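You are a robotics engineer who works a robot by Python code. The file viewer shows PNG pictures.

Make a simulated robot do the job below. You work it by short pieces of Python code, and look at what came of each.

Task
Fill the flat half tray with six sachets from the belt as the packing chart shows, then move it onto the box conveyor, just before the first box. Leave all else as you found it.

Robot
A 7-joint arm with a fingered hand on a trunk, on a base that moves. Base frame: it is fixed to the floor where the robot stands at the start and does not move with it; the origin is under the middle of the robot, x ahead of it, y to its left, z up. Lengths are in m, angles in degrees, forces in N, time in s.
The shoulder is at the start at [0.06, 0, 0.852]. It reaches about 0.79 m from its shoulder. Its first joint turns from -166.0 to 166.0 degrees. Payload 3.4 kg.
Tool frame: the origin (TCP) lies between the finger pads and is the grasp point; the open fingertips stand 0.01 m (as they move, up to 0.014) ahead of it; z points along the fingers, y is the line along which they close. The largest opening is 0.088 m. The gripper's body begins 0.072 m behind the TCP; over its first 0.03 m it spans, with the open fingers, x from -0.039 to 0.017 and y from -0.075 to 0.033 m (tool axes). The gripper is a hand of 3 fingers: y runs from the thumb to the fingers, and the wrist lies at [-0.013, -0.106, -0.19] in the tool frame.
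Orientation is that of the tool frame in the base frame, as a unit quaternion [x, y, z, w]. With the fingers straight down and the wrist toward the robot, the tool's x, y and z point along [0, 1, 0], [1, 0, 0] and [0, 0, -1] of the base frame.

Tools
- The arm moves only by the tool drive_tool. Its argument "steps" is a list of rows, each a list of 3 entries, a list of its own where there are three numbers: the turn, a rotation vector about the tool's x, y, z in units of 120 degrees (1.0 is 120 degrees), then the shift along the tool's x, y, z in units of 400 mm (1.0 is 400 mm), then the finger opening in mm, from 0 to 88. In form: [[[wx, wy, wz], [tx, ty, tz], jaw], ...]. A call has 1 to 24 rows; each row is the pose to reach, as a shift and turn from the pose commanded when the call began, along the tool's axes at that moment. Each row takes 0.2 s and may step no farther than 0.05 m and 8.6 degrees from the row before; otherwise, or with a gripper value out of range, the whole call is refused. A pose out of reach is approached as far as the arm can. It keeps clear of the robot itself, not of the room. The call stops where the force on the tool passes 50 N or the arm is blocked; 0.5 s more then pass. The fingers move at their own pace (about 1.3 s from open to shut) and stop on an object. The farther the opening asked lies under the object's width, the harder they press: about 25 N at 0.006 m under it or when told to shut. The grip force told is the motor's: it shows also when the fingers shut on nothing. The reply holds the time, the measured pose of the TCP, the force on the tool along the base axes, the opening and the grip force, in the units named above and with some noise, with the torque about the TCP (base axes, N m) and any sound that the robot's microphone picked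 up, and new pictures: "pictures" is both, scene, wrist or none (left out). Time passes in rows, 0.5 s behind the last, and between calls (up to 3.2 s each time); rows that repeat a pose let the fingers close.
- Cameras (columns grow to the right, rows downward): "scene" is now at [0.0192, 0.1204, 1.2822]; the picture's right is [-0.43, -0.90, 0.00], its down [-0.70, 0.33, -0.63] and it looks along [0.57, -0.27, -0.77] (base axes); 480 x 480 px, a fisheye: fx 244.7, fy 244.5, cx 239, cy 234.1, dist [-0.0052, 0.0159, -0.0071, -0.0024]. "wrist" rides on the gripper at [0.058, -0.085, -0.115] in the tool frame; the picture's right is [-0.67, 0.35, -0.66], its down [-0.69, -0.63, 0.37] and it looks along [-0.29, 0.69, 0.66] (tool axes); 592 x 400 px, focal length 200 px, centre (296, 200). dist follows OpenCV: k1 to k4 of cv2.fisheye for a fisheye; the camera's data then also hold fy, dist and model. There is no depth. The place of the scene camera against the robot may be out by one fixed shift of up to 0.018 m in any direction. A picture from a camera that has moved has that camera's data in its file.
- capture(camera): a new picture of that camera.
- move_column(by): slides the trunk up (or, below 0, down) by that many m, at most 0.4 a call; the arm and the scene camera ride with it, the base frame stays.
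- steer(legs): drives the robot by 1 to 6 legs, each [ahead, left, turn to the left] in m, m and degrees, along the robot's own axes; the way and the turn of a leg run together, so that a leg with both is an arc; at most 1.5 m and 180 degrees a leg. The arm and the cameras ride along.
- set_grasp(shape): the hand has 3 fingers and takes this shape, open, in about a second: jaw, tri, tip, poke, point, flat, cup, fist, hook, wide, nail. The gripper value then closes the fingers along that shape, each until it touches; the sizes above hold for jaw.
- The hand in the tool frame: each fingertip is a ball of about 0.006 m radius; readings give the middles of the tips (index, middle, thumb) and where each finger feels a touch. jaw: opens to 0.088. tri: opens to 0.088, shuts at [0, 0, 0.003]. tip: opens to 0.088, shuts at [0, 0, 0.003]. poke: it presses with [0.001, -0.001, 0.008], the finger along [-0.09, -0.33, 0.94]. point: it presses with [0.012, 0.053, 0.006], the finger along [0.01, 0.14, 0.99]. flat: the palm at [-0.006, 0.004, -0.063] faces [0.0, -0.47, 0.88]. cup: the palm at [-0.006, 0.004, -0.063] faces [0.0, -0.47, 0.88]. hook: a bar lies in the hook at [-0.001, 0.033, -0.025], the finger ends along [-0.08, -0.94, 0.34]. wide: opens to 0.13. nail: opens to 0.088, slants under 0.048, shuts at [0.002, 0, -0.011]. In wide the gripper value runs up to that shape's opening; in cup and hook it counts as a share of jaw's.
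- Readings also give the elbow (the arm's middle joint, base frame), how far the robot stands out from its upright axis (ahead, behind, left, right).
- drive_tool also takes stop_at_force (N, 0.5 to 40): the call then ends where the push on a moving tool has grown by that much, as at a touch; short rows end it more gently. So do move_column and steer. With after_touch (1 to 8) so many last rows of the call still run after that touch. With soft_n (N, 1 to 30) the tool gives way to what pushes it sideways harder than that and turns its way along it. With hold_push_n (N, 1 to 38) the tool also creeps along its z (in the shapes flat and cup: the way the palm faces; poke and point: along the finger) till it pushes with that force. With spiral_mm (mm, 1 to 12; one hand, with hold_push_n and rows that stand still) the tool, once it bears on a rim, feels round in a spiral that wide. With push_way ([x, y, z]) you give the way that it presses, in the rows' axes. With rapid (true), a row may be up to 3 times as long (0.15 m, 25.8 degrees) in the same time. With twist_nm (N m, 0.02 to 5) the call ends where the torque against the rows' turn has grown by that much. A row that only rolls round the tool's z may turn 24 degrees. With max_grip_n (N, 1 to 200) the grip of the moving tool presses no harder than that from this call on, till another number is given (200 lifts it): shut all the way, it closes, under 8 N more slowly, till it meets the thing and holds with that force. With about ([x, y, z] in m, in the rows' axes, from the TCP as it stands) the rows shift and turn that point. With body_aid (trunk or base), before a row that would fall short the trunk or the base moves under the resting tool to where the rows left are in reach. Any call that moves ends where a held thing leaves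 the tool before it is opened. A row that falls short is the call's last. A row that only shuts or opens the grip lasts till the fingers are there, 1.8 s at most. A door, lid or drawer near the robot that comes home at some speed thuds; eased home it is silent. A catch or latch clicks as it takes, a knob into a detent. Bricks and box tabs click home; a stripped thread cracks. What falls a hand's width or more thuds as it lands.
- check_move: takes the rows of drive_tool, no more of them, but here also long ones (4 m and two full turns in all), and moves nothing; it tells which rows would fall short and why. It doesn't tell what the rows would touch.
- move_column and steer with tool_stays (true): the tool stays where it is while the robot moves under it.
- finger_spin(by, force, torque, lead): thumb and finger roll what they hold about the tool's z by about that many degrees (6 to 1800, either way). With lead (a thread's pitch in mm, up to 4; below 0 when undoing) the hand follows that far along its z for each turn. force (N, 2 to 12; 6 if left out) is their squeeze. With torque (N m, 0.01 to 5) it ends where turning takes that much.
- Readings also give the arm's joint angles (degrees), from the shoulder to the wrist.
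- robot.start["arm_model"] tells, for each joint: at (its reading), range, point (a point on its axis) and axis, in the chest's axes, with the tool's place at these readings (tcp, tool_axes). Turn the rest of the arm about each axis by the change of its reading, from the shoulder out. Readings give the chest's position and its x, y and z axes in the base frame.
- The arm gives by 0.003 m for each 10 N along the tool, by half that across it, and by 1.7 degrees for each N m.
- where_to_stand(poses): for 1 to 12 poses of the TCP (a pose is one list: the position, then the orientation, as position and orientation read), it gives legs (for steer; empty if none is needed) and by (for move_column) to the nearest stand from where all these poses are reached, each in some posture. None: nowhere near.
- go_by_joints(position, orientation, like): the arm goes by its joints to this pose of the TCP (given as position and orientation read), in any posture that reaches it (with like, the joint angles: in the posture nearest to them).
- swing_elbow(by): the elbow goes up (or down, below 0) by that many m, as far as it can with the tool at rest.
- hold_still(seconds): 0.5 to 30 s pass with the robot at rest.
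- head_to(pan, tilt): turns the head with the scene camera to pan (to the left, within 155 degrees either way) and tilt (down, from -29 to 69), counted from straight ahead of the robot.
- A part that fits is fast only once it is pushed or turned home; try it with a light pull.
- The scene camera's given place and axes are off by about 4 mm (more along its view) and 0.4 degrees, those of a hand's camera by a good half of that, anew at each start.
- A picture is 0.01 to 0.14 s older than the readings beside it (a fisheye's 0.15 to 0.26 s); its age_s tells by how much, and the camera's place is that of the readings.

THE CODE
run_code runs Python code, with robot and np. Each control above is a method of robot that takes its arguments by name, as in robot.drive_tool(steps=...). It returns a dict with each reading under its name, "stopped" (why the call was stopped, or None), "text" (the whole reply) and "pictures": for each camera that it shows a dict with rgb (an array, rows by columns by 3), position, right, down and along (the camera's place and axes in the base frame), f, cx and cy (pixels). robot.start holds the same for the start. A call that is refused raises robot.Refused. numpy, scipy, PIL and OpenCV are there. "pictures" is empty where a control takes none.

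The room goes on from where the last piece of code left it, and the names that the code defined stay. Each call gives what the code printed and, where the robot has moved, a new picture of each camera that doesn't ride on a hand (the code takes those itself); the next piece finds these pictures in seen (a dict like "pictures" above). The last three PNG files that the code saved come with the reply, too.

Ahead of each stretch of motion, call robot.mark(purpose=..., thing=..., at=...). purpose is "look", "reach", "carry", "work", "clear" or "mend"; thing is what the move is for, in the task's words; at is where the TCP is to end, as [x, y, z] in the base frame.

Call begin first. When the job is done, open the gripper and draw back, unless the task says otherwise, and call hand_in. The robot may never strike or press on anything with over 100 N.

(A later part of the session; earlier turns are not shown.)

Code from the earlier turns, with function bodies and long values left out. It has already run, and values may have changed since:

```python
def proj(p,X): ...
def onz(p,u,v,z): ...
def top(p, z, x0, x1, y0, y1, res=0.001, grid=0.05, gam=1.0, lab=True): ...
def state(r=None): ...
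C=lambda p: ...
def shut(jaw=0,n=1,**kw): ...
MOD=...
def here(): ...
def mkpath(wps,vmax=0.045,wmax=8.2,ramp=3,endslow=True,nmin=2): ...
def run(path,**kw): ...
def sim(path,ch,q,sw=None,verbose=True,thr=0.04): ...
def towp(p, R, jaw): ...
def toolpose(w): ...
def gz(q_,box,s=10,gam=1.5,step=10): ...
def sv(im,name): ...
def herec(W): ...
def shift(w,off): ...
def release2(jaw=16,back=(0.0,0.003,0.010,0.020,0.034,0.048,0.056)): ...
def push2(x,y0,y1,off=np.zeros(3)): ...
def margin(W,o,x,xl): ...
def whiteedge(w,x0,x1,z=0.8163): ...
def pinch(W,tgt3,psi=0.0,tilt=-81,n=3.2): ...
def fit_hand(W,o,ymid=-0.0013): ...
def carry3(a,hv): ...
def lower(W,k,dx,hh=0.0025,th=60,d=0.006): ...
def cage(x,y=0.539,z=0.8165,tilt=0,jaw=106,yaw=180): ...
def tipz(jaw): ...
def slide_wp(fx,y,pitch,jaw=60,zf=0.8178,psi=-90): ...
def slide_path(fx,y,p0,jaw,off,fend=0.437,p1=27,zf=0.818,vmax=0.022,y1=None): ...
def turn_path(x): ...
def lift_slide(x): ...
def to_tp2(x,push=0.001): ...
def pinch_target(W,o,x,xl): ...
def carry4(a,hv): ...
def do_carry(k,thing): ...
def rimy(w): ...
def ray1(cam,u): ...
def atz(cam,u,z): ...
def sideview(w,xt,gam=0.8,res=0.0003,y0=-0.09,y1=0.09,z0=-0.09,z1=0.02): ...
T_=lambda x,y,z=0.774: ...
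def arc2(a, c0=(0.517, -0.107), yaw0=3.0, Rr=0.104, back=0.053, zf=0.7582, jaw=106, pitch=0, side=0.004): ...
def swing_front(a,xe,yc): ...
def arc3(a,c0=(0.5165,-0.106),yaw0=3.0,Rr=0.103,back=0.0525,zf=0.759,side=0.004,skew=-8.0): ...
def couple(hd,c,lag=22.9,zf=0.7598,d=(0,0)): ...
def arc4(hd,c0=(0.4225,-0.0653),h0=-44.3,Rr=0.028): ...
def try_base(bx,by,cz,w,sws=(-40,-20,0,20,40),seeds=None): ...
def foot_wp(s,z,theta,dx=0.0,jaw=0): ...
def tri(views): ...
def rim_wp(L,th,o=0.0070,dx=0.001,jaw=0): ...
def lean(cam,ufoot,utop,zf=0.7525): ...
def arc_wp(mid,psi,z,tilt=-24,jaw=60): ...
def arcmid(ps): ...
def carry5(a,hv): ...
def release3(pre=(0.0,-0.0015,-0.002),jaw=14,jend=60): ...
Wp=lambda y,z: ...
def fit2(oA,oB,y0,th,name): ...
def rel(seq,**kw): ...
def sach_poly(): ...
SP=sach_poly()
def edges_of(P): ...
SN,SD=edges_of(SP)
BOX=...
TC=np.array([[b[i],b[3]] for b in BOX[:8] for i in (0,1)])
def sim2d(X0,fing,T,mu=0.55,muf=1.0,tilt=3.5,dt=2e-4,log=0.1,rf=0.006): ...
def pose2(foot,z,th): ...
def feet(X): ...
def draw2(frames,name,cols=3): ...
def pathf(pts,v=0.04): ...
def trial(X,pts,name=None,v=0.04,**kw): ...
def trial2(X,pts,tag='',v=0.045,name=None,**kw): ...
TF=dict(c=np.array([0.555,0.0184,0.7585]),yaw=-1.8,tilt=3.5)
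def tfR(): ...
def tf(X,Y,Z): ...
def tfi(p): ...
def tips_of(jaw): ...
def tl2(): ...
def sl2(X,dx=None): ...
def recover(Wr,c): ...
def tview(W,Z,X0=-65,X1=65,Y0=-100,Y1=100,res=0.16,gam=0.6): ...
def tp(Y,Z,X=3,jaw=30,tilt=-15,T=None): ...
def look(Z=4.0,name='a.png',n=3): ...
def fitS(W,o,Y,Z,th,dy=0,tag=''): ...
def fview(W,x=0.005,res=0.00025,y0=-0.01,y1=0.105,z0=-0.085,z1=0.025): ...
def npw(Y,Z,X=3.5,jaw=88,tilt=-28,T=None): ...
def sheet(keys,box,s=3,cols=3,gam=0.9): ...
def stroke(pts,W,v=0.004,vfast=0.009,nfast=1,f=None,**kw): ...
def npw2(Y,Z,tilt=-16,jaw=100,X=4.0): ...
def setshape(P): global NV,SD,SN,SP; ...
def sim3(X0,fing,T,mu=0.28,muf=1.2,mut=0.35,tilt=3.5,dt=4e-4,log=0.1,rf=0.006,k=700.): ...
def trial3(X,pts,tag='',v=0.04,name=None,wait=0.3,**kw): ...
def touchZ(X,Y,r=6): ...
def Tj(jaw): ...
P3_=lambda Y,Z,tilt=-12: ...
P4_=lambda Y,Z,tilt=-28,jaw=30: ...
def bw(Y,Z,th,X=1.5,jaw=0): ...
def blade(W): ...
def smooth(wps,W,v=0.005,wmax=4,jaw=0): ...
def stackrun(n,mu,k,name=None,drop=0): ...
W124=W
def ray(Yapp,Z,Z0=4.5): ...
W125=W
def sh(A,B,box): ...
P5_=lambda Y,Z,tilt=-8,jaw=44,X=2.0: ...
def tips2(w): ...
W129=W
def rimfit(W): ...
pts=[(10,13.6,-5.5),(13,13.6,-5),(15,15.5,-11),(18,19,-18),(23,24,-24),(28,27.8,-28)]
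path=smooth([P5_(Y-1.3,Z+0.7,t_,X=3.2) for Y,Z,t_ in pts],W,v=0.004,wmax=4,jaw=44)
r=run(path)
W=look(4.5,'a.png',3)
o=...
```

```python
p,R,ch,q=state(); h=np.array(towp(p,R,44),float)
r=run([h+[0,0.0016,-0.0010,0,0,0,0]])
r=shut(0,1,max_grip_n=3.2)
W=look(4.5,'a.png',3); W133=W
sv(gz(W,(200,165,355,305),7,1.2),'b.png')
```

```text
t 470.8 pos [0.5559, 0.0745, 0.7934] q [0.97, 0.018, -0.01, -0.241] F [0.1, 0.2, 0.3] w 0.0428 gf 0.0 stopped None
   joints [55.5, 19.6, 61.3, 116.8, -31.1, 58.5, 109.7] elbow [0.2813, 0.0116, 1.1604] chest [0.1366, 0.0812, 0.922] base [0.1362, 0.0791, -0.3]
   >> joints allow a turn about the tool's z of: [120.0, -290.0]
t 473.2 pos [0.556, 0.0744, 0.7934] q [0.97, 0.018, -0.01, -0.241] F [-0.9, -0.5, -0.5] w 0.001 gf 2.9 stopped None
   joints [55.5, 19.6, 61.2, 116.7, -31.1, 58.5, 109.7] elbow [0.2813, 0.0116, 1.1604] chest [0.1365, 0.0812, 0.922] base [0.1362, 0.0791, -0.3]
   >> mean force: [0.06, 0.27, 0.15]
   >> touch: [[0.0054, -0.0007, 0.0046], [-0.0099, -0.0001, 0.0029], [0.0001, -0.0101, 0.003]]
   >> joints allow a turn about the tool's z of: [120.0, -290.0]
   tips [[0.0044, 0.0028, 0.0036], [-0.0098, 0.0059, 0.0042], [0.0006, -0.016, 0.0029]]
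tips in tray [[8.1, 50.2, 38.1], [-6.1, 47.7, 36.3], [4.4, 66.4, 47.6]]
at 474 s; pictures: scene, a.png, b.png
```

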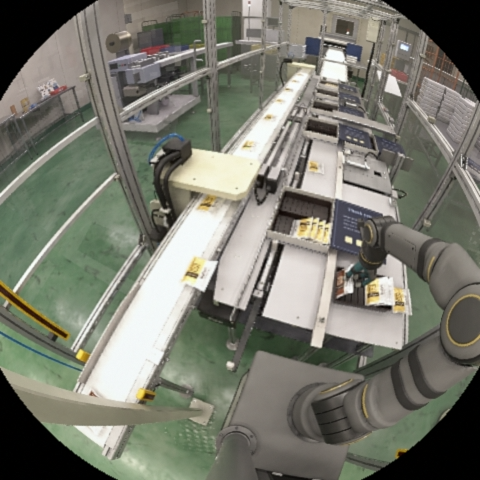

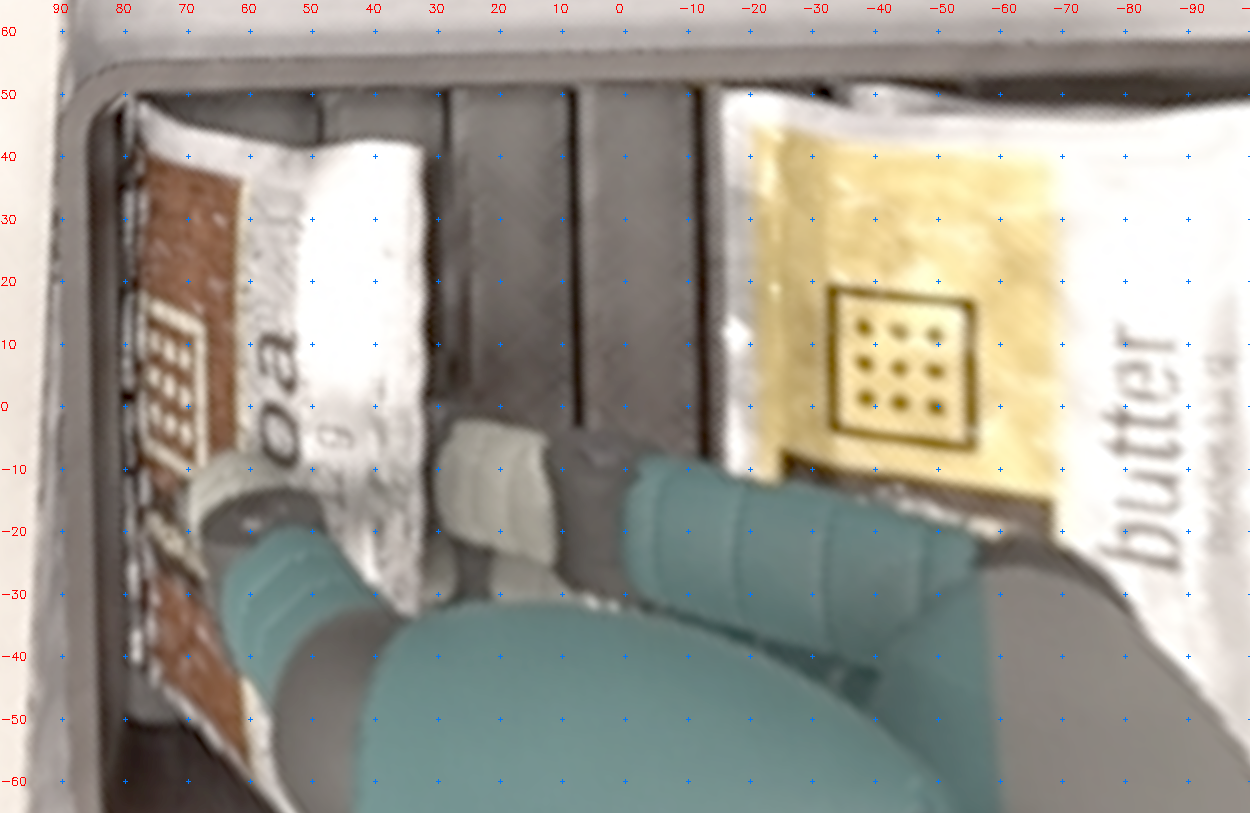

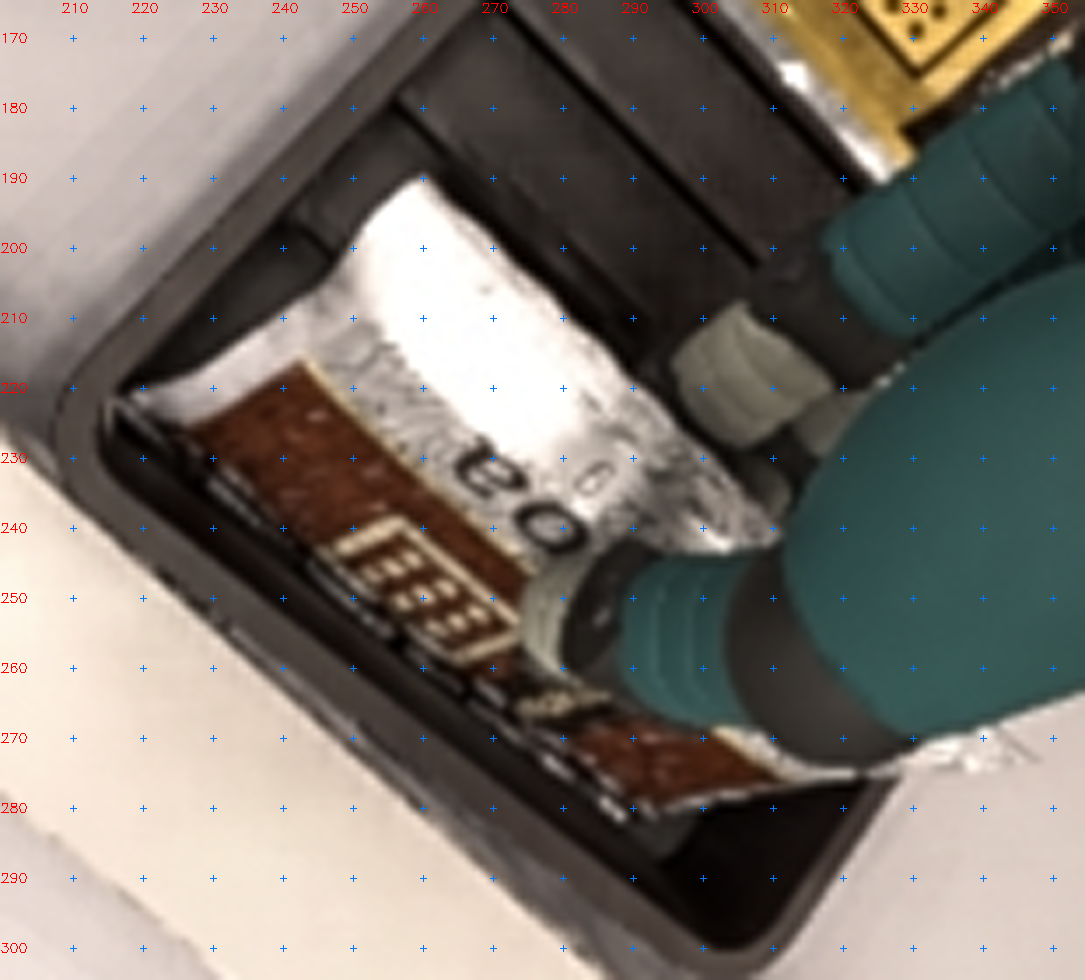

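```python
o={'c3':(259.8,189.6),'l2':(256.2,237.8),'l3':(274.2,254.2),'l4':(265.8,259.6),'l1':(246.6,243.0),'y3':(226.0,226.0),'y4':(242.8,215.8),'y2':(311.5,275.0),'y1':(291.5,280.2),'c4':(348.5,274.0),'c2':(215.5,222.5),'c1':(288.5,282.0)}
TH,RH=fit_hand(W,o,-0.0058)
print(SP)
```

```text
res [-1.  -0.2  0.1  0.9  1.8  0.9 -2.  -0.8 -1.1  0.8 -4.2 -2.   0.8 -0.1  2.2  1.9 -1.9 -0.5 -0.  -0.   0.7 -0.1  1.2  0.1  2.3]
centre in tool [-0.0014 -0.0042  0.0154] rot vs nominal (sachet xyz) [-0.1 -0.8  0.1] pinch in sachet [ 0.0014 -0.0124 -0.0015]
[[ 0.036   0.0007]
 [ 0.033   0.0021]
 [ 0.028   0.0037]
 [ 0.02    0.0049]
 [ 0.01    0.0056]
 [ 0.      0.0057]
 [-0.01    0.0056]
 [-0.02    0.0049]
 [-0.028   0.0037]
 [-0.033   0.0021]
 [-0.036   0.0007]
 [-0.036  -0.0007]
 [-0.033  -0.0021]
 [-0.028  -0.0037]
 [-0.02   -0.0049]
 [-0.01   -0.0056]
 [ 0.     -0.0057]
 [ 0.01   -0.0056]
 [ 0.02   -0.0049]
 [ 0.028  -0.0037]
 [ 0.033  -0.0021]
 [ 0.036  -0.0007]]
at 474 s; pictures: none, as the robot has not moved
```

```python
print(BOX,TC)
sv(fview(W129,x=0.005),'a.png'); sv(fview(W129,x=-0.009),'b.png')
```

```text
[[-0.0525 -0.0495 -0.02    0.0045]
 [-0.0321 -0.0291 -0.02    0.0045]
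 [-0.0117 -0.0087 -0.02    0.0045]
 [ 0.0087  0.0117 -0.02    0.0045]
 [ 0.0291  0.0321 -0.02    0.0045]
 [ 0.0495  0.0525 -0.02    0.0045]
 [-0.092  -0.0875 -0.02    0.026 ]
 [ 0.0865  0.12   -0.02    0.026 ]
 [-0.3     0.3    -0.05    0.    ]] [[-0.0525  0.0045]
 [-0.0495  0.0045]
 [-0.0321  0.0045]
 [-0.0291  0.0045]
 [-0.0117  0.0045]
 [-0.0087  0.0045]
 [ 0.0087  0.0045]
 [ 0.0117  0.0045]
 [ 0.0291  0.0045]
 [ 0.0321  0.0045]
 [ 0.0495  0.0045]
 [ 0.0525  0.0045]
 [-0.092   0.026 ]
 [-0.0875  0.026 ]
 [ 0.0865  0.026 ]
 [ 0.12    0.026 ]]
at 474 s; pictures: a.png, b.png
```

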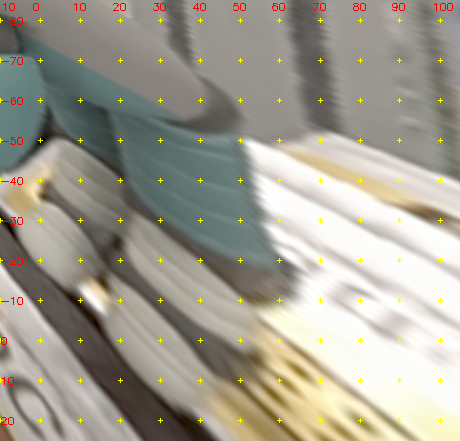

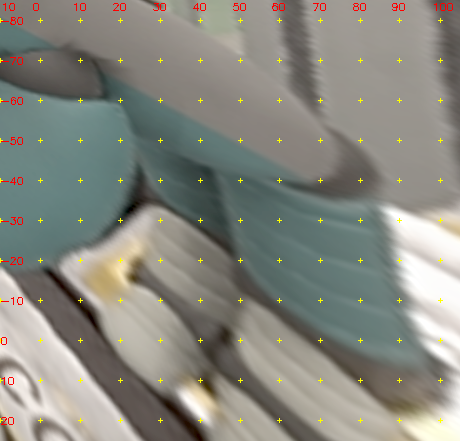

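```python
import time
t0=time.time()
X=np.array([pose2(-32.4,0.9,30),pose2(-12.0,0.9,33)])
o,ty=sim3(X,lambda t:(0.,0.2),0.5,mu=0.25,tilt=0,k=700,dt=3e-4); X=o[-1][1]; print([tuple(float(a) for a in f_) for f_ in feet(X)])
XS={2:X}
for i,k_ in enumerate((4,5,6)):
    for drop in (62,50):
        X2=np.vstack([X,pose2((k_-3.5)*20.4-3.5,0.9,drop)])
        o,ty=sim3(X2,lambda t:(0.,0.2),0.8,mu=0.25,tilt=0,k=700,dt=3e-4,log=0.02)
        print(k_,drop,[tuple(float(a) for a in f_) for f_ in feet(o[-1][1])],'max foot z',np.round(np.max([[f_[1] for f_ in feet(a[1])] for a in o],0),1))
    X=o[-1][1]; XS[k_-1]=X
draw2([o[-1]],'a.png',1); print(time.time()-t0)
```

```text
[(-32.4, 0.6, 29.0), (-12.0, 0.5, 30.0)]
4 62 [(-32.4, 0.6, 29.0), (-12.0, 0.5, 30.0), (8.4, 0.5, 31.0)] max foot z [0.6 0.5 0.7]
4 50 [(-32.4, 0.6, 29.0), (-12.0, 0.5, 30.0), (8.4, 0.5, 31.0)] max foot z [0.6 0.5 0.5]
5 62 [(-32.4, 0.5, 29.0), (-12.0, 0.5, 30.0), (8.4, 0.5, 31.0), (28.8, 0.5, 32.0)] max foot z [0.6 0.5 0.5 0.6]
5 50 [(-32.4, 0.5, 29.0), (-12.0, 0.5, 30.0), (8.4, 0.5, 31.0), (28.8, 0.5, 32.0)] max foot z [0.6 0.5 0.5 0.5]
6 62 [(-32.4, 0.5, 29.0), (-12.0, 0.5, 30.0), (8.4, 0.5, 31.0), (28.8, 0.5, 32.0), (49.2, 0.5, 32.0)] max foot z [0.6 0.5 0.5 0.5 0.6]
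6 50 [(-32.4, 0.5, 29.0), (-12.0, 0.5, 30.0), (8.4, 0.5, 31.0), (28.8, 0.5, 32.0), (49.2, 0.5, 32.0)] max foot z [0.5 0.5 0.5 0.5 0.5]
25.72649335861206
at 474 s; pictures: a.png
```

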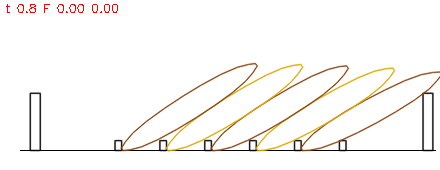

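```python
SP0,SN0,SD0=SP.copy(),SN.copy(),SD.copy()
def setprof(P):
    global SP,SN,SD
    SP=P; E=np.roll(P,-1,0)-P; N=np.c_[E[:,1],-E[:,0]]; N/=np.linalg.norm(N,axis=1)[:,None]
    if (N*P).sum()<0: N=-N
    SN=N; SD=(N*P).sum(1)
setprof(SP0); print(np.abs(SN-SN0).max(),np.abs(SD-SD0).max())
for sc in (1.1,1.17):
    setprof(SP0*[1,sc])
    X=np.array([pose2(-32.6+20.4*i,1.0,31+3.5*i) for i in range(5)])
    o,ty=sim3(X,lambda t:(0.,0.2),0.8,mu=0.25,tilt=0,k=700,dt=3e-4); print(sc,[tuple(float(a) for a in f_) for f_ in feet(o[-1][1])])
setprof(SP0)
```

```text
0.0 0.0
1.1 [(-32.4, 0.8, 29.0), (-12.1, 0.6, 32.0), (8.3, 0.5, 34.0), (28.7, 0.5, 35.0), (49.1, 0.6, 36.0)]
1.17 [(-32.4, 1.2, 29.0), (-12.2, 0.6, 34.0), (8.2, 0.5, 36.0), (28.6, 0.5, 37.0), (49.0, 0.6, 38.0)]
at 474 s; pictures: none, as the robot has not moved
```

```python
blade(W)
robot.mark(purpose='carry',thing='cocoa sachet (#4) into slot 4',at=[0.556,0.016,0.803])
h,off=herec(W); p,R,ch,q=state(); h=np.array(towp(p,R,0),float)
wps=[h,h+[0,-0.005,0.007,0,0,0,0],shift(bw(58,15,65,1),off),shift(bw(20,16,73,0.5),off),shift(bw(2,13,76,0.5),off)]
path=mkpath(wps,vmax=0.014,wmax=4,ramp=2); sim(path,ch,q)
r=run(path); W=look(4.5,'a.png',4); W134=W; blade(W); print(r['fingertips'])
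sv(gz(W,(200,165,355,305),7,1.2),'b.png')
```

```text
blade {'c1': [-44.9, 78.2, -0.5], 'c2': [48.3, 79.7, -1.7]}
 rows 7 bad 0 qend [ 56.  15.  58. 117. -41.  62. 112.] qmin [ 56.  15.  58. 116. -41.  58. 107.] qmax [ 58.  20.  62. 117. -29.  62. 112.] maxstep [2. 2. 1. 0. 3. 1. 1.] elbow [0.27 0.03 1.17]
  near: {'table': (0.033, 'tip'), 'rail': (0.035, 'thumb'), 'tray': (-0.006, 'tip'), 'stack': (0.006, 'pip')}
t 476.1 pos [0.5565, 0.0077, 0.8133] q [0.992, 0.015, -0.004, -0.125] F [-0.8, 0.3, 0.0] w 0.0011 gf 3.0 stopped None
   joints [54.5, 14.7, 56.5, 116.4, -40.3, 62.1, 110.8] elbow [0.2715, 0.0293, 1.1704] chest [0.1365, 0.0812, 0.922] base [0.1362, 0.0791, -0.3]
   >> touch: [[0.0037, -0.0008, 0.0041], [-0.0099, 0.0002, 0.0032], [-0.0012, -0.0099, 0.0031]]
   >> joints allow a turn about the tool's z of: [120.0, -40.0]
tips in tray [[5.5, -14.0, 57.1], [-8.6, -15.5, 57.0], [0.2, 3.9, 62.7]]
blade {'c1': [-47.2, 4.6, 12.8], 'c2': [46.0, 5.0, 11.6]}
[[0.0044, 0.0028, 0.0036], [-0.0097, 0.0045, 0.0033], [-0.0011, -0.0158, 0.0026]]
at 476 s; pictures: scene, a.png, b.png
```

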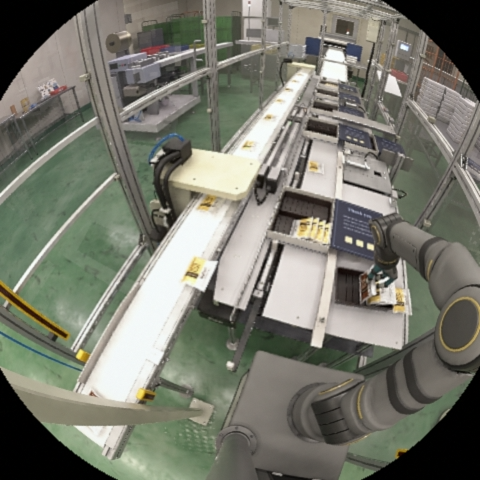

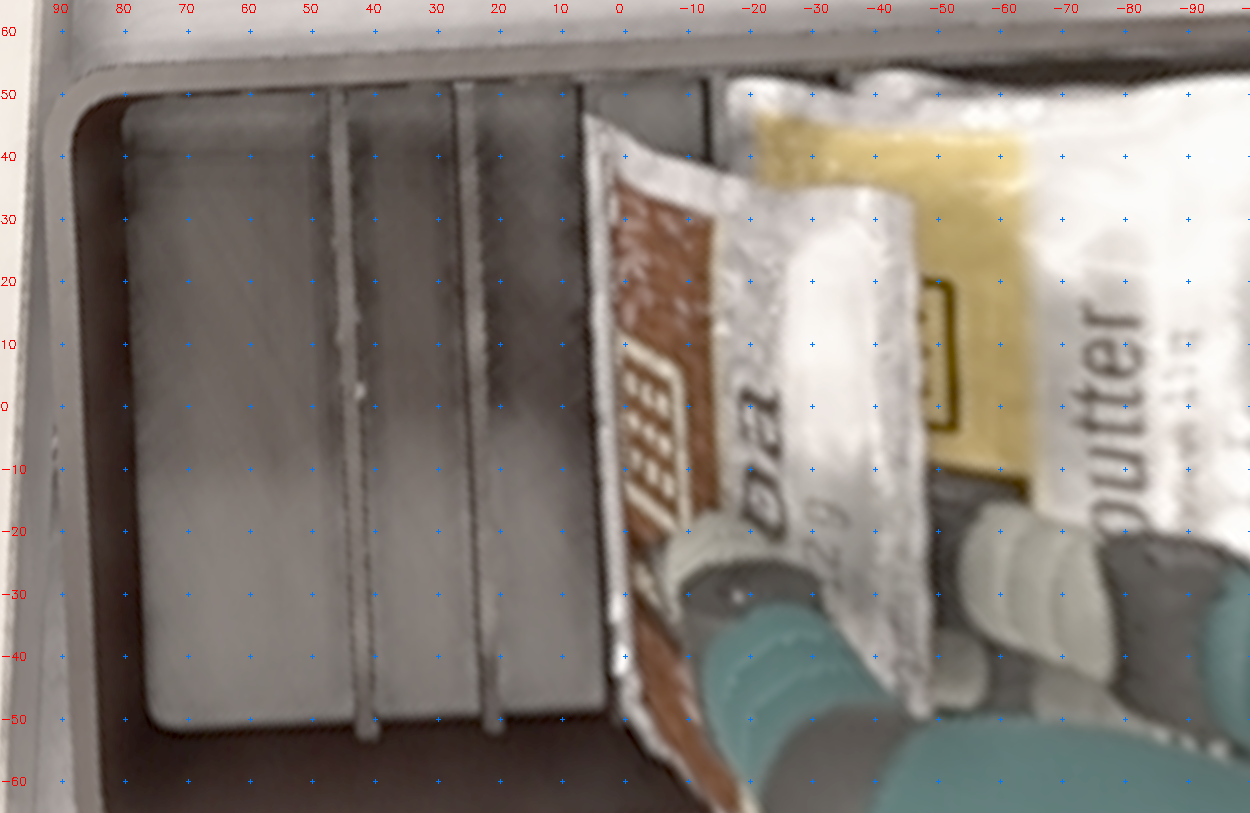

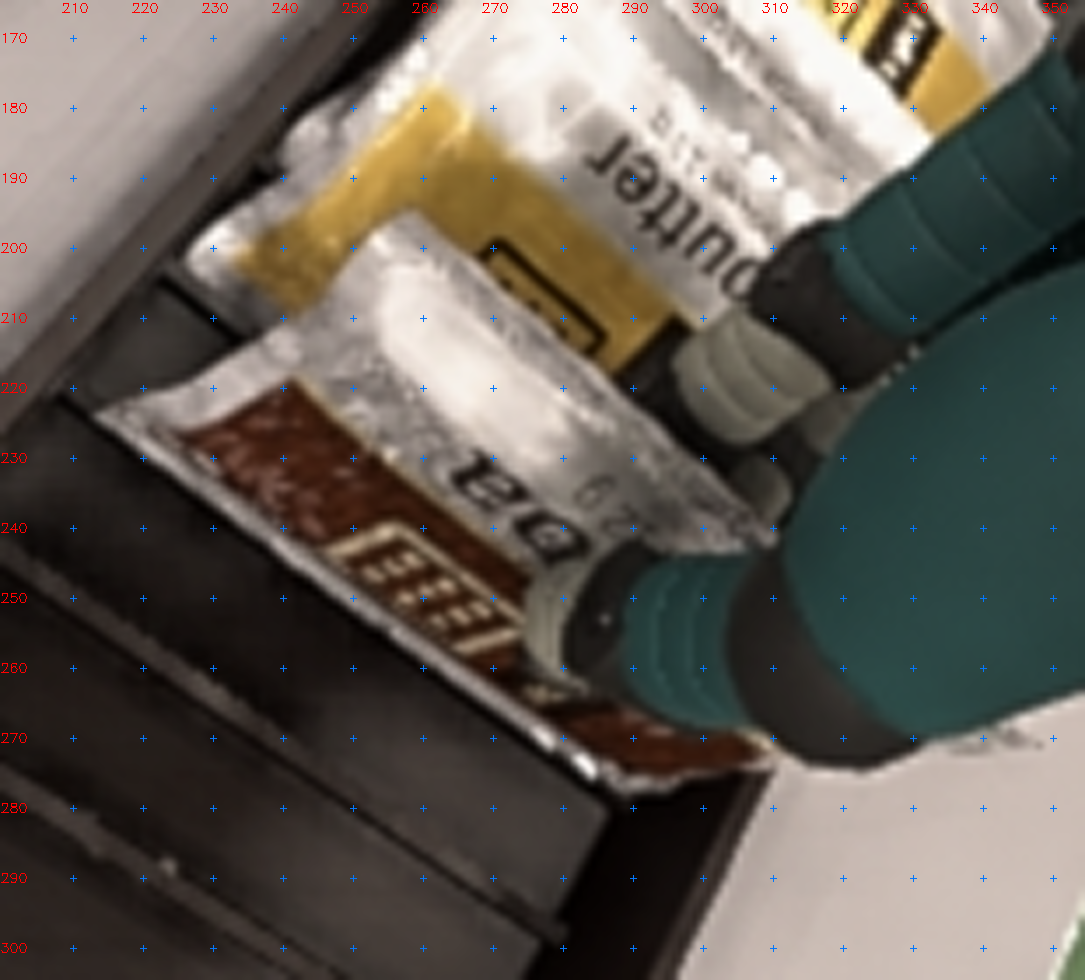

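```python
o={'c3':(258.6,194.4),'l2':(255.4,239.0),'l3':(274.4,254.2),'l4':(268.6,260.0),'l1':(246.2,244.4),'y3':(224.6,226.4),'y4':(242.0,218.0),'y2':(309.5,272.0),'y1':(289.0,276.0),'c4':(349.0,271.0),'c2':(213.0,223.6),'c1':(285.5,277.0)}
TH,RH=fit_hand(W,o,-0.006); blade(W)
TF['yaw']=0.1; TF['c']=TF['c']+np.array([0.001,-0.0068,0])
sv(tview(W,4.5,X0=-70,X1=70,Y0=-60,Y1=105,res=0.16),'a.png'); sv(tview(W,26,X0=-70,X1=70,Y0=-100,Y1=110,res=0.18),'b.png'); sv(tview(W,4.5,X0=-70,X1=80,Y0=-180,Y1=-60,res=0.16,gam=1.0),'c.png'); print(TF)
```

```text
res [-0.3 -0.4  0.4  1.1  1.6  0.7 -5.3 -2.1 -1.7 -0.  -5.6 -1.2  0.5  0.8  4.1  1.9 -0.1 -0.6 -0.9  0.1  0.1 -0.   3.4  0.5  2.1]
centre in tool [-0.0011 -0.0044  0.0154] rot vs nominal (sachet xyz) [-0.8 -5.5 -2. ] pinch in sachet [ 0.0013 -0.0123 -0.0019]
blade {'c1': [-45.2, 1.0, 10.2], 'c2': [47.6, 8.0, 14.2]}
{'c': array([0.5551, 0.0152, 0.7519]), 'yaw': 0.1, 'tilt': 0.0}
at 476 s; pictures: a.png, b.png, c.png
```

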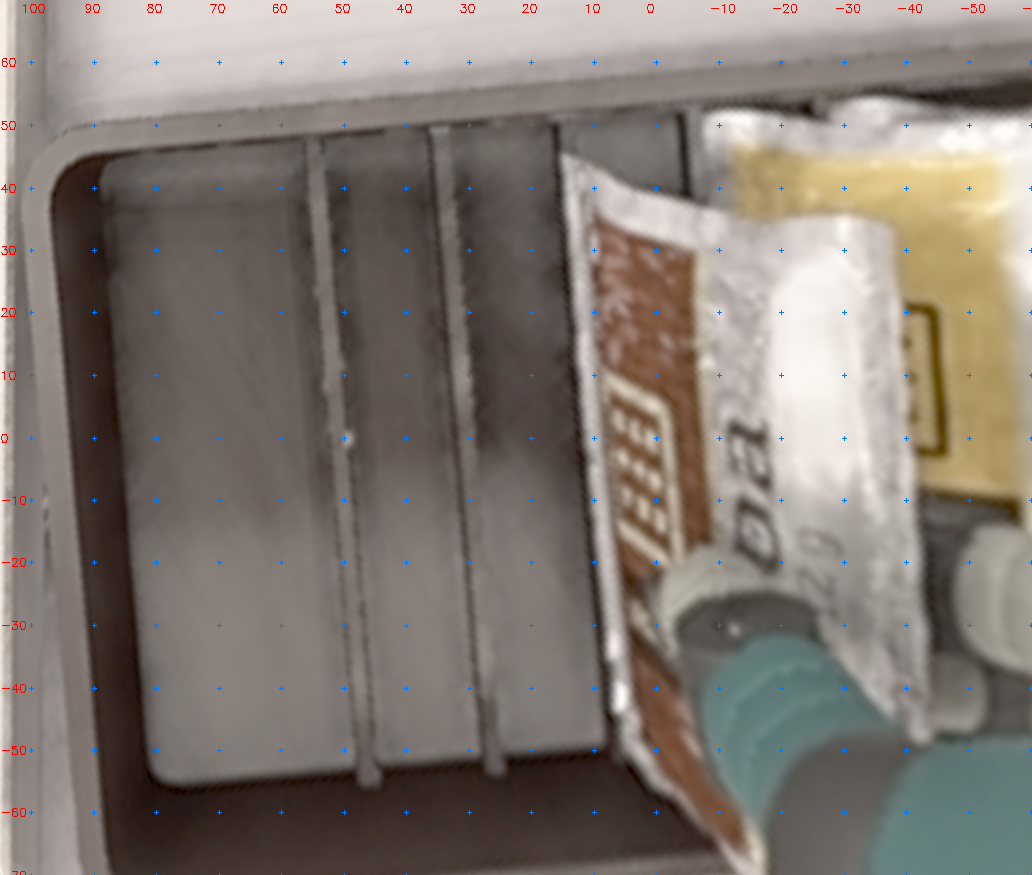

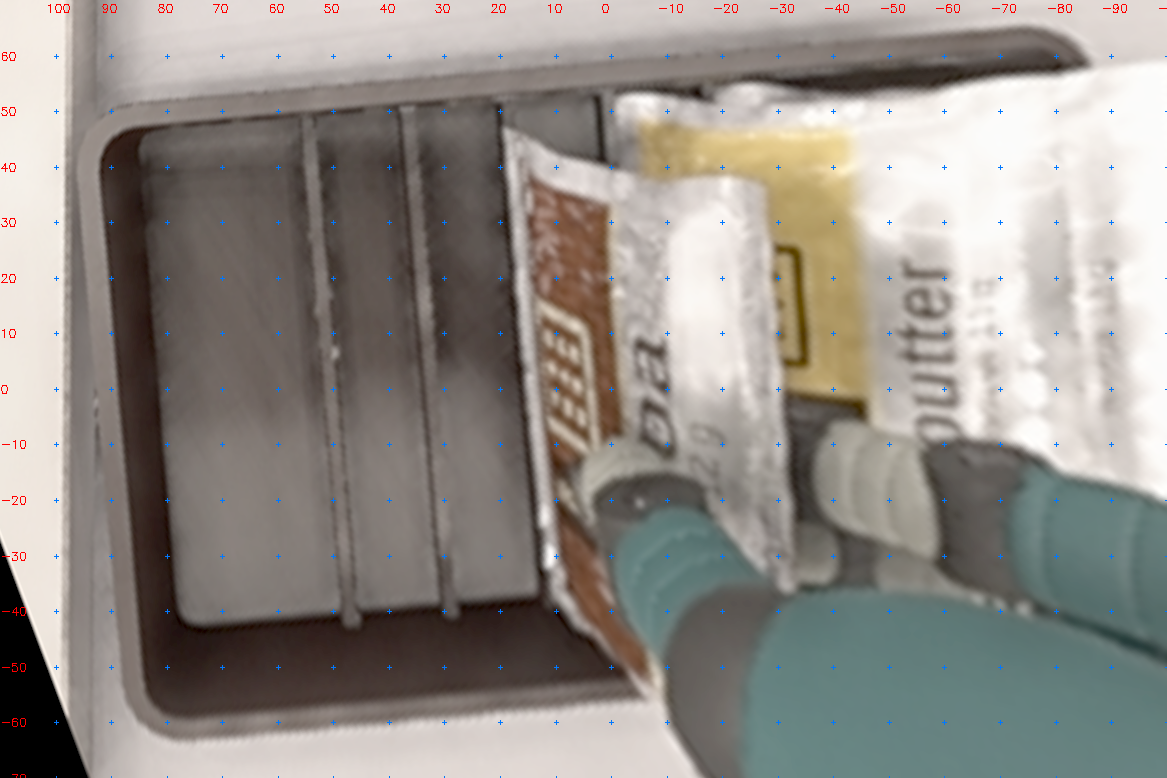

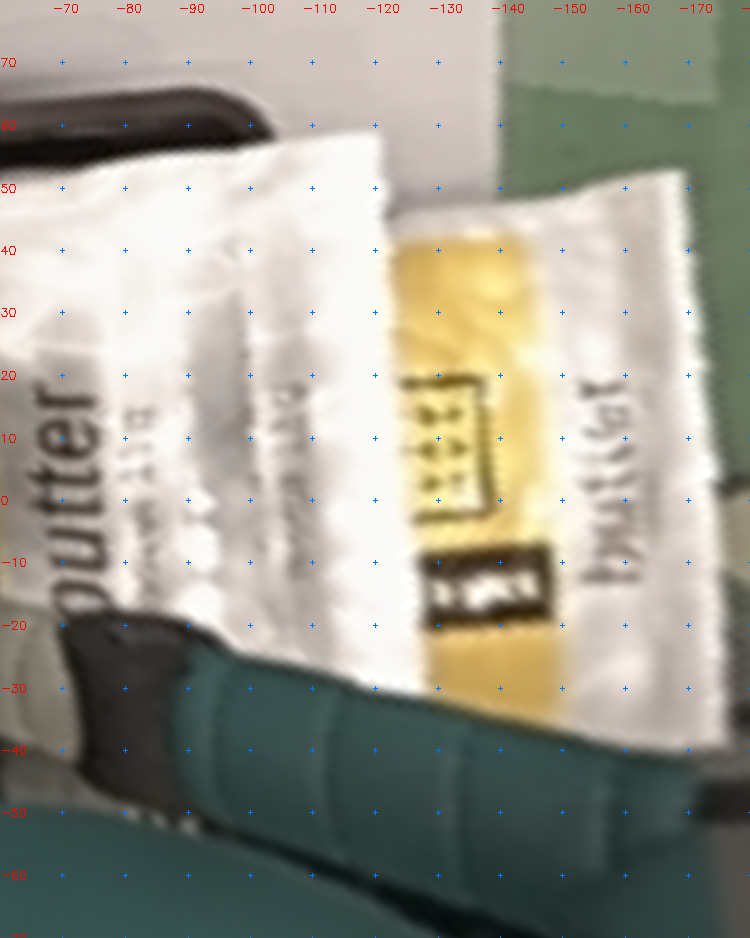

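```python
TF['yaw']=4.7
ims=[top(C(w_),0.7565,0.49,0.65,-0.18,-0.06,0.0003,1) for w_ in (W124,W125,W134)]
sv(np.hstack(ims),'c.png')
sv(tview(W,4.5,X0=-70,X1=70,Y0=-60,Y1=105,res=0.16),'a.png'); sv(tview(W,26,X0=-70,X1=70,Y0=-100,Y1=110,res=0.18),'b.png')
```

```text
at 476 s; pictures: c.png, a.png, b.png
```

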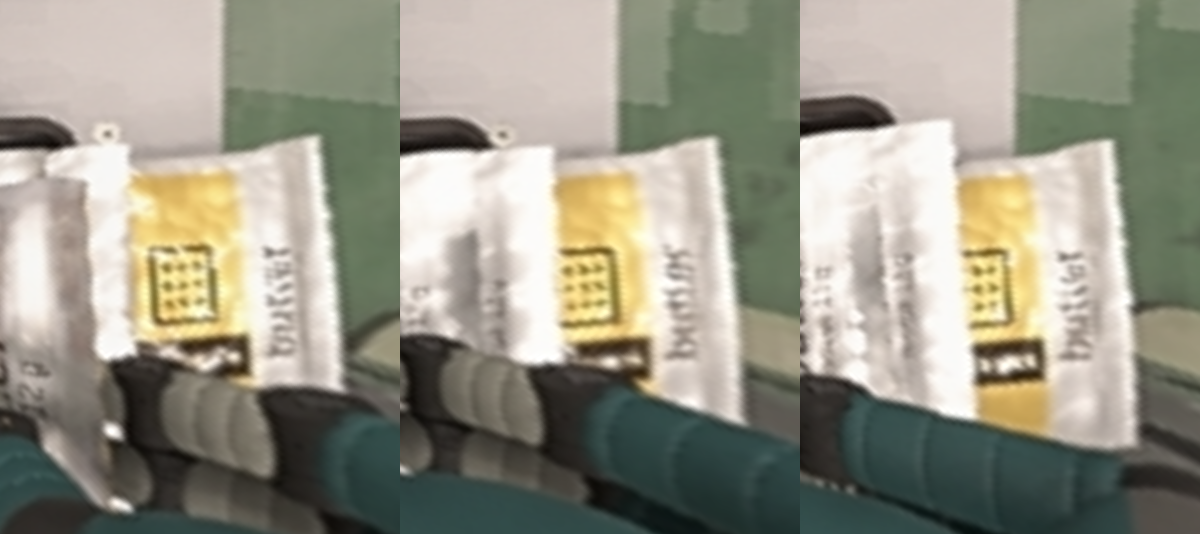

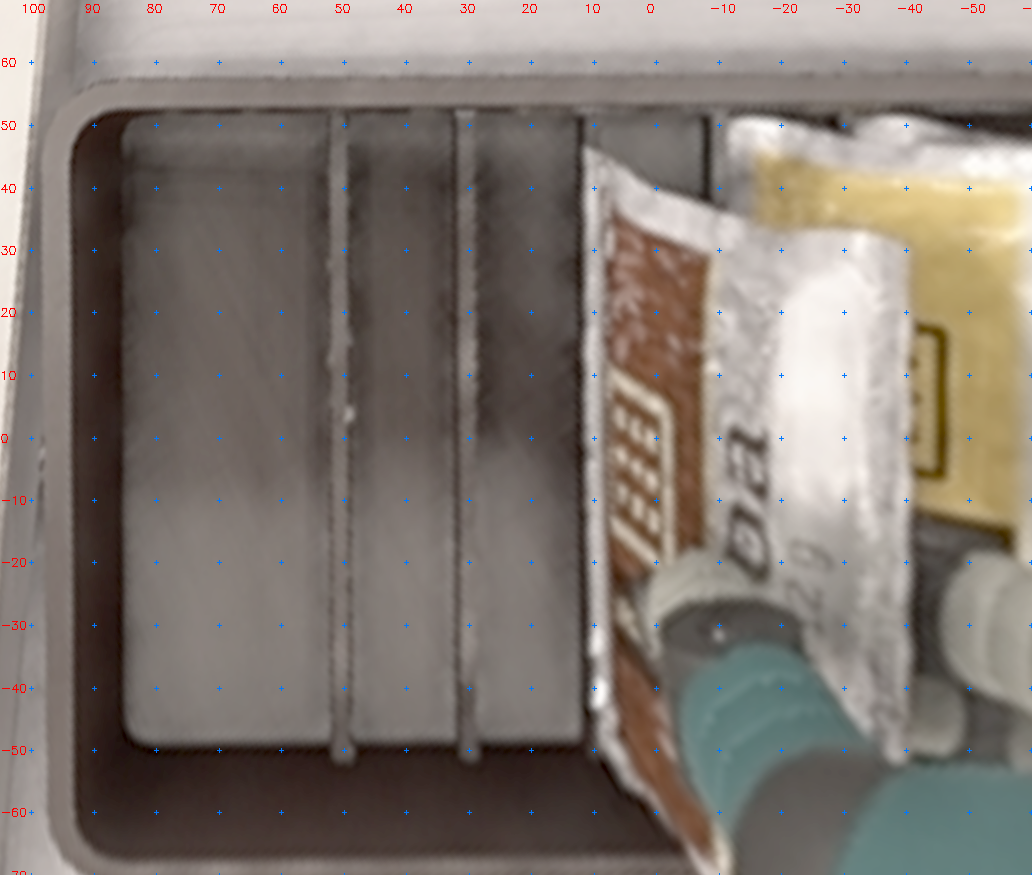

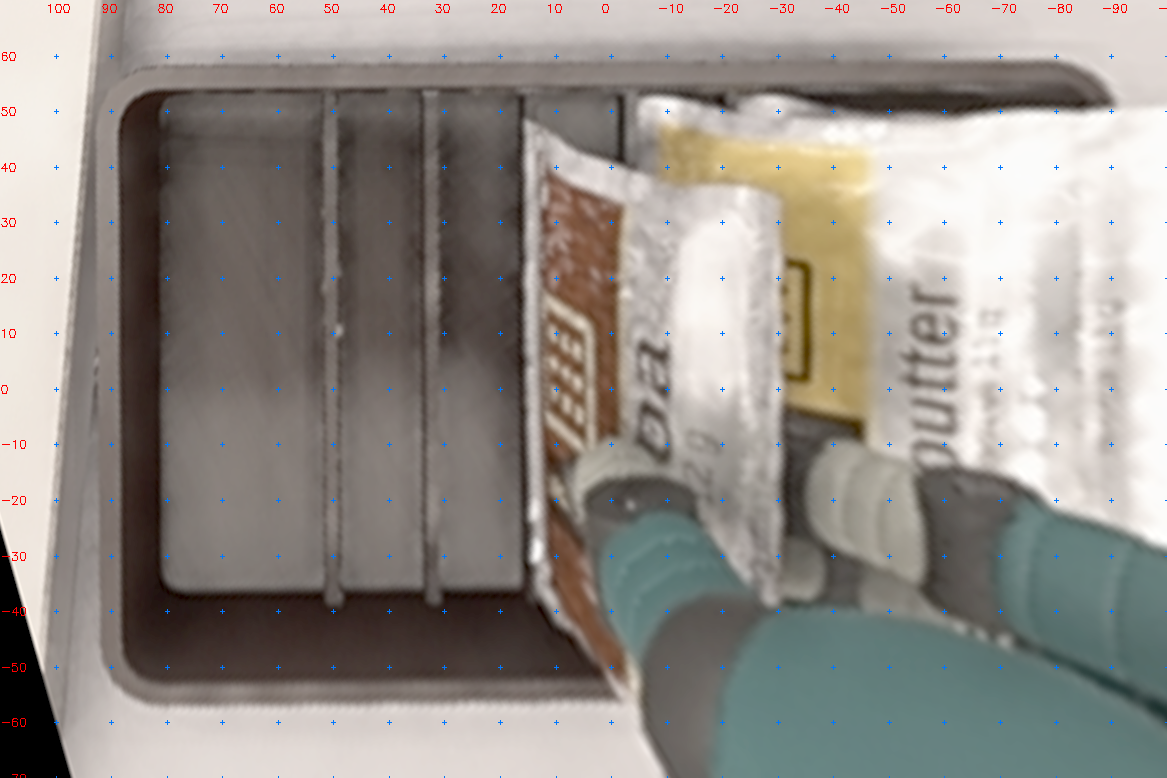

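```python
TF['c']=TF['c']+np.array([0.0012,0,0]); blade(W)
pt,Rt=toolpose(W); mY=np.mean([tfi(pt+Rt@(TH+RH@MOD[k]))[1] for k in('c1','c2')]); dY=11.4-mY; print(mY,dY)
path=smooth([bw(3.0-dY,11,76,0.3),bw(3.0-dY,3.2,76,0.3)],W,v=0.0045); print(len(path))
```

```text
blade {'c1': [-46.8, 9.7, 10.2], 'c2': [46.2, 13.0, 14.2]}
11.387400218485304 0.012599781514696318
5
at 476 s; pictures: none, as the robot has not moved
```

```python
sv(gz(W,(255,240,360,295),11,0.8,5),'a.png')
o={'c3':(258.6,194.4),'l2':(255.4,239.0),'l3':(274.4,254.2),'y3':(224.6,226.4),'y4':(242.0,218.0),'c4':(349.0,271.0),'c2':(213.0,223.6)}
TH,RH=fit_hand(W,o,-0.006); blade(W)
pt,Rt=toolpose(W); print({k:proj(C(W),pt+Rt@(TH+RH@MOD[k])).round(1).tolist() for k in MOD})
```

```text
res [-0.7 -0.6  0.4  1.   1.8  0.8 -5.6 -1.4  0.3  0.7 -0.2  0.3 -0.  -0.2  1.3]
centre in tool [-0.0007 -0.0049  0.0143] rot vs nominal (sachet xyz) [-1.2 -5.6 -1.8] pinch in sachet [ 0.0009 -0.0112 -0.0024]
blade {'c1': [-46.6, 9.6, 11.4], 'c2': [46.5, 13.1, 15.2]}
{'l1': [244.6, 244.3], 'l2': [255.8, 240.0], 'l3': [276.2, 255.0], 'l4': [263.6, 257.9], 'b1': [287.2, 256.8], 'b2': [298.5, 265.0], 'b3': [276.6, 265.5], 'b4': [266.3, 261.9], 'y1': [289.4, 275.4], 'y2': [314.1, 274.0], 'y3': [219.0, 225.0], 'y4': [242.3, 218.7], 'c1': [289.4, 277.4], 'c2': [213.0, 223.4], 'c3': [257.9, 193.8], 'c4': [348.8, 271.3]}
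at 476 s; pictures: a.png
```

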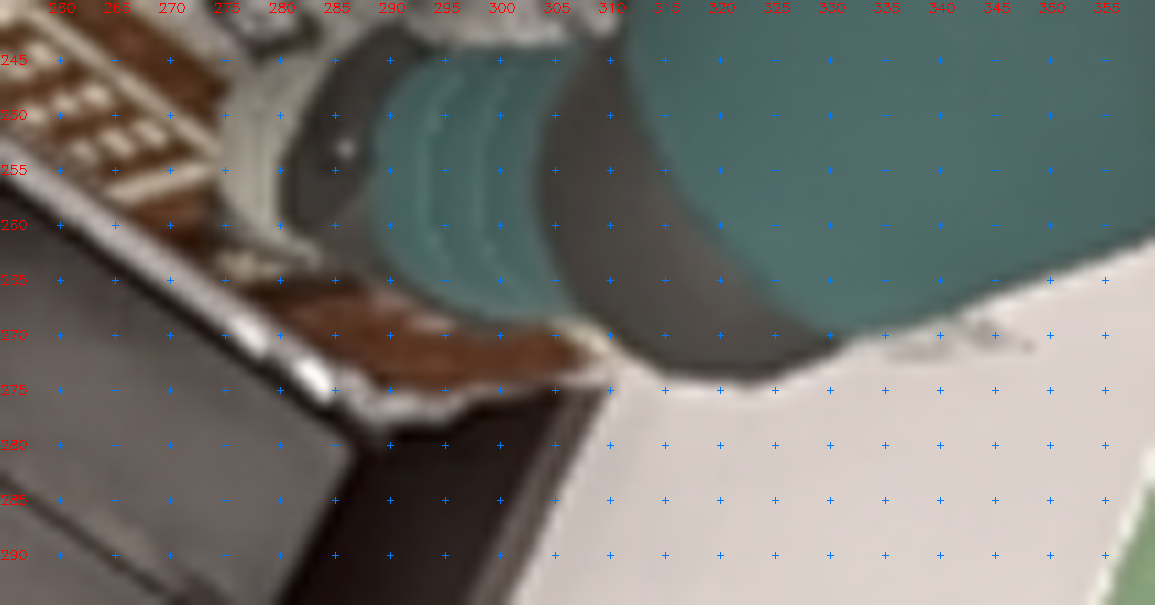

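```python
o={'c3':(258.6,194.4),'l2':(255.4,239.0),'l3':(274.6,254.6),'y4':(242.0,218.0),'c4':(349.0,271.0),'c2':(213.0,223.6),'c1':(288.3,278.2)}
TH,RH=fit_hand(W,o,-0.006); blade(W)
path=smooth([bw(3.0,11.5,76,0.3),bw(3.0,3.6,76,0.3)],W,v=0.0045); print(len(path)); print(path[-1].round(4),here())
```

```text
res [-0.3 -1.2  0.1  1.   1.2  0.5  0.1  0.4 -0.4  0.6 -0.9 -0.4  0.3 -0.4  0.7]
centre in tool [-0.0003 -0.0054  0.014 ] rot vs nominal (sachet xyz) [-0.7 -5.5 -2.3] pinch in sachet [ 0.0005 -0.0109 -0.0028]
blade {'c1': [-45.8, 10.5, 11.5], 'c2': [47.2, 13.6, 16.1]}
5
[   0.5589   -0.0015    0.8026 -104.1959  -15.0576    0.       13.6858] [np.float64(0.5565), np.float64(0.0077), np.float64(0.8133), np.float64(-90.29141029953875), np.float64(-14.092876793968928), np.float64(0.0), np.float64(1.869077715199805)]
at 476 s; pictures: none, as the robot has not moved
```

```python
r=run(path); W=look(4.5,'a.png',4); W135=W; blade(W); print(r['fingertips'])
sv(gz(W,(190,160,355,305),7,0.9),'b.png')
```

```text
t 477.9 pos [0.5597, 0.0009, 0.802] q [0.992, -0.005, -0.028, -0.124] F [0.8, 0.0, -0.4] w 0.0011 gf 2.6 stopped None
   joints [53.2, 21.2, 55.9, 112.9, -44.3, 66.8, 113.2] elbow [0.2871, 0.0077, 1.1606] chest [0.1366, 0.0811, 0.9215] base [0.1362, 0.0791, -0.3]
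   >> touch: [[0.0038, -0.0013, 0.0036], [-0.0094, 0.0013, 0.0028], [-0.0005, -0.0104, 0.0028]]
   >> joints allow a turn about the tool's z of: [120.0, -40.0]
tips in tray [[5.3, -17.8, 47.0], [-8.8, -18.3, 47.6], [0.9, -0.7, 52.2]]
blade {'c1': [-45.5, 1.6, 4.0], 'c2': [47.7, 1.8, 3.8]}
[[0.0044, 0.0028, 0.0036], [-0.0097, 0.0045, 0.0033], [-0.0017, -0.0146, 0.003]]
at 478 s; pictures: scene, a.png, b.png
```

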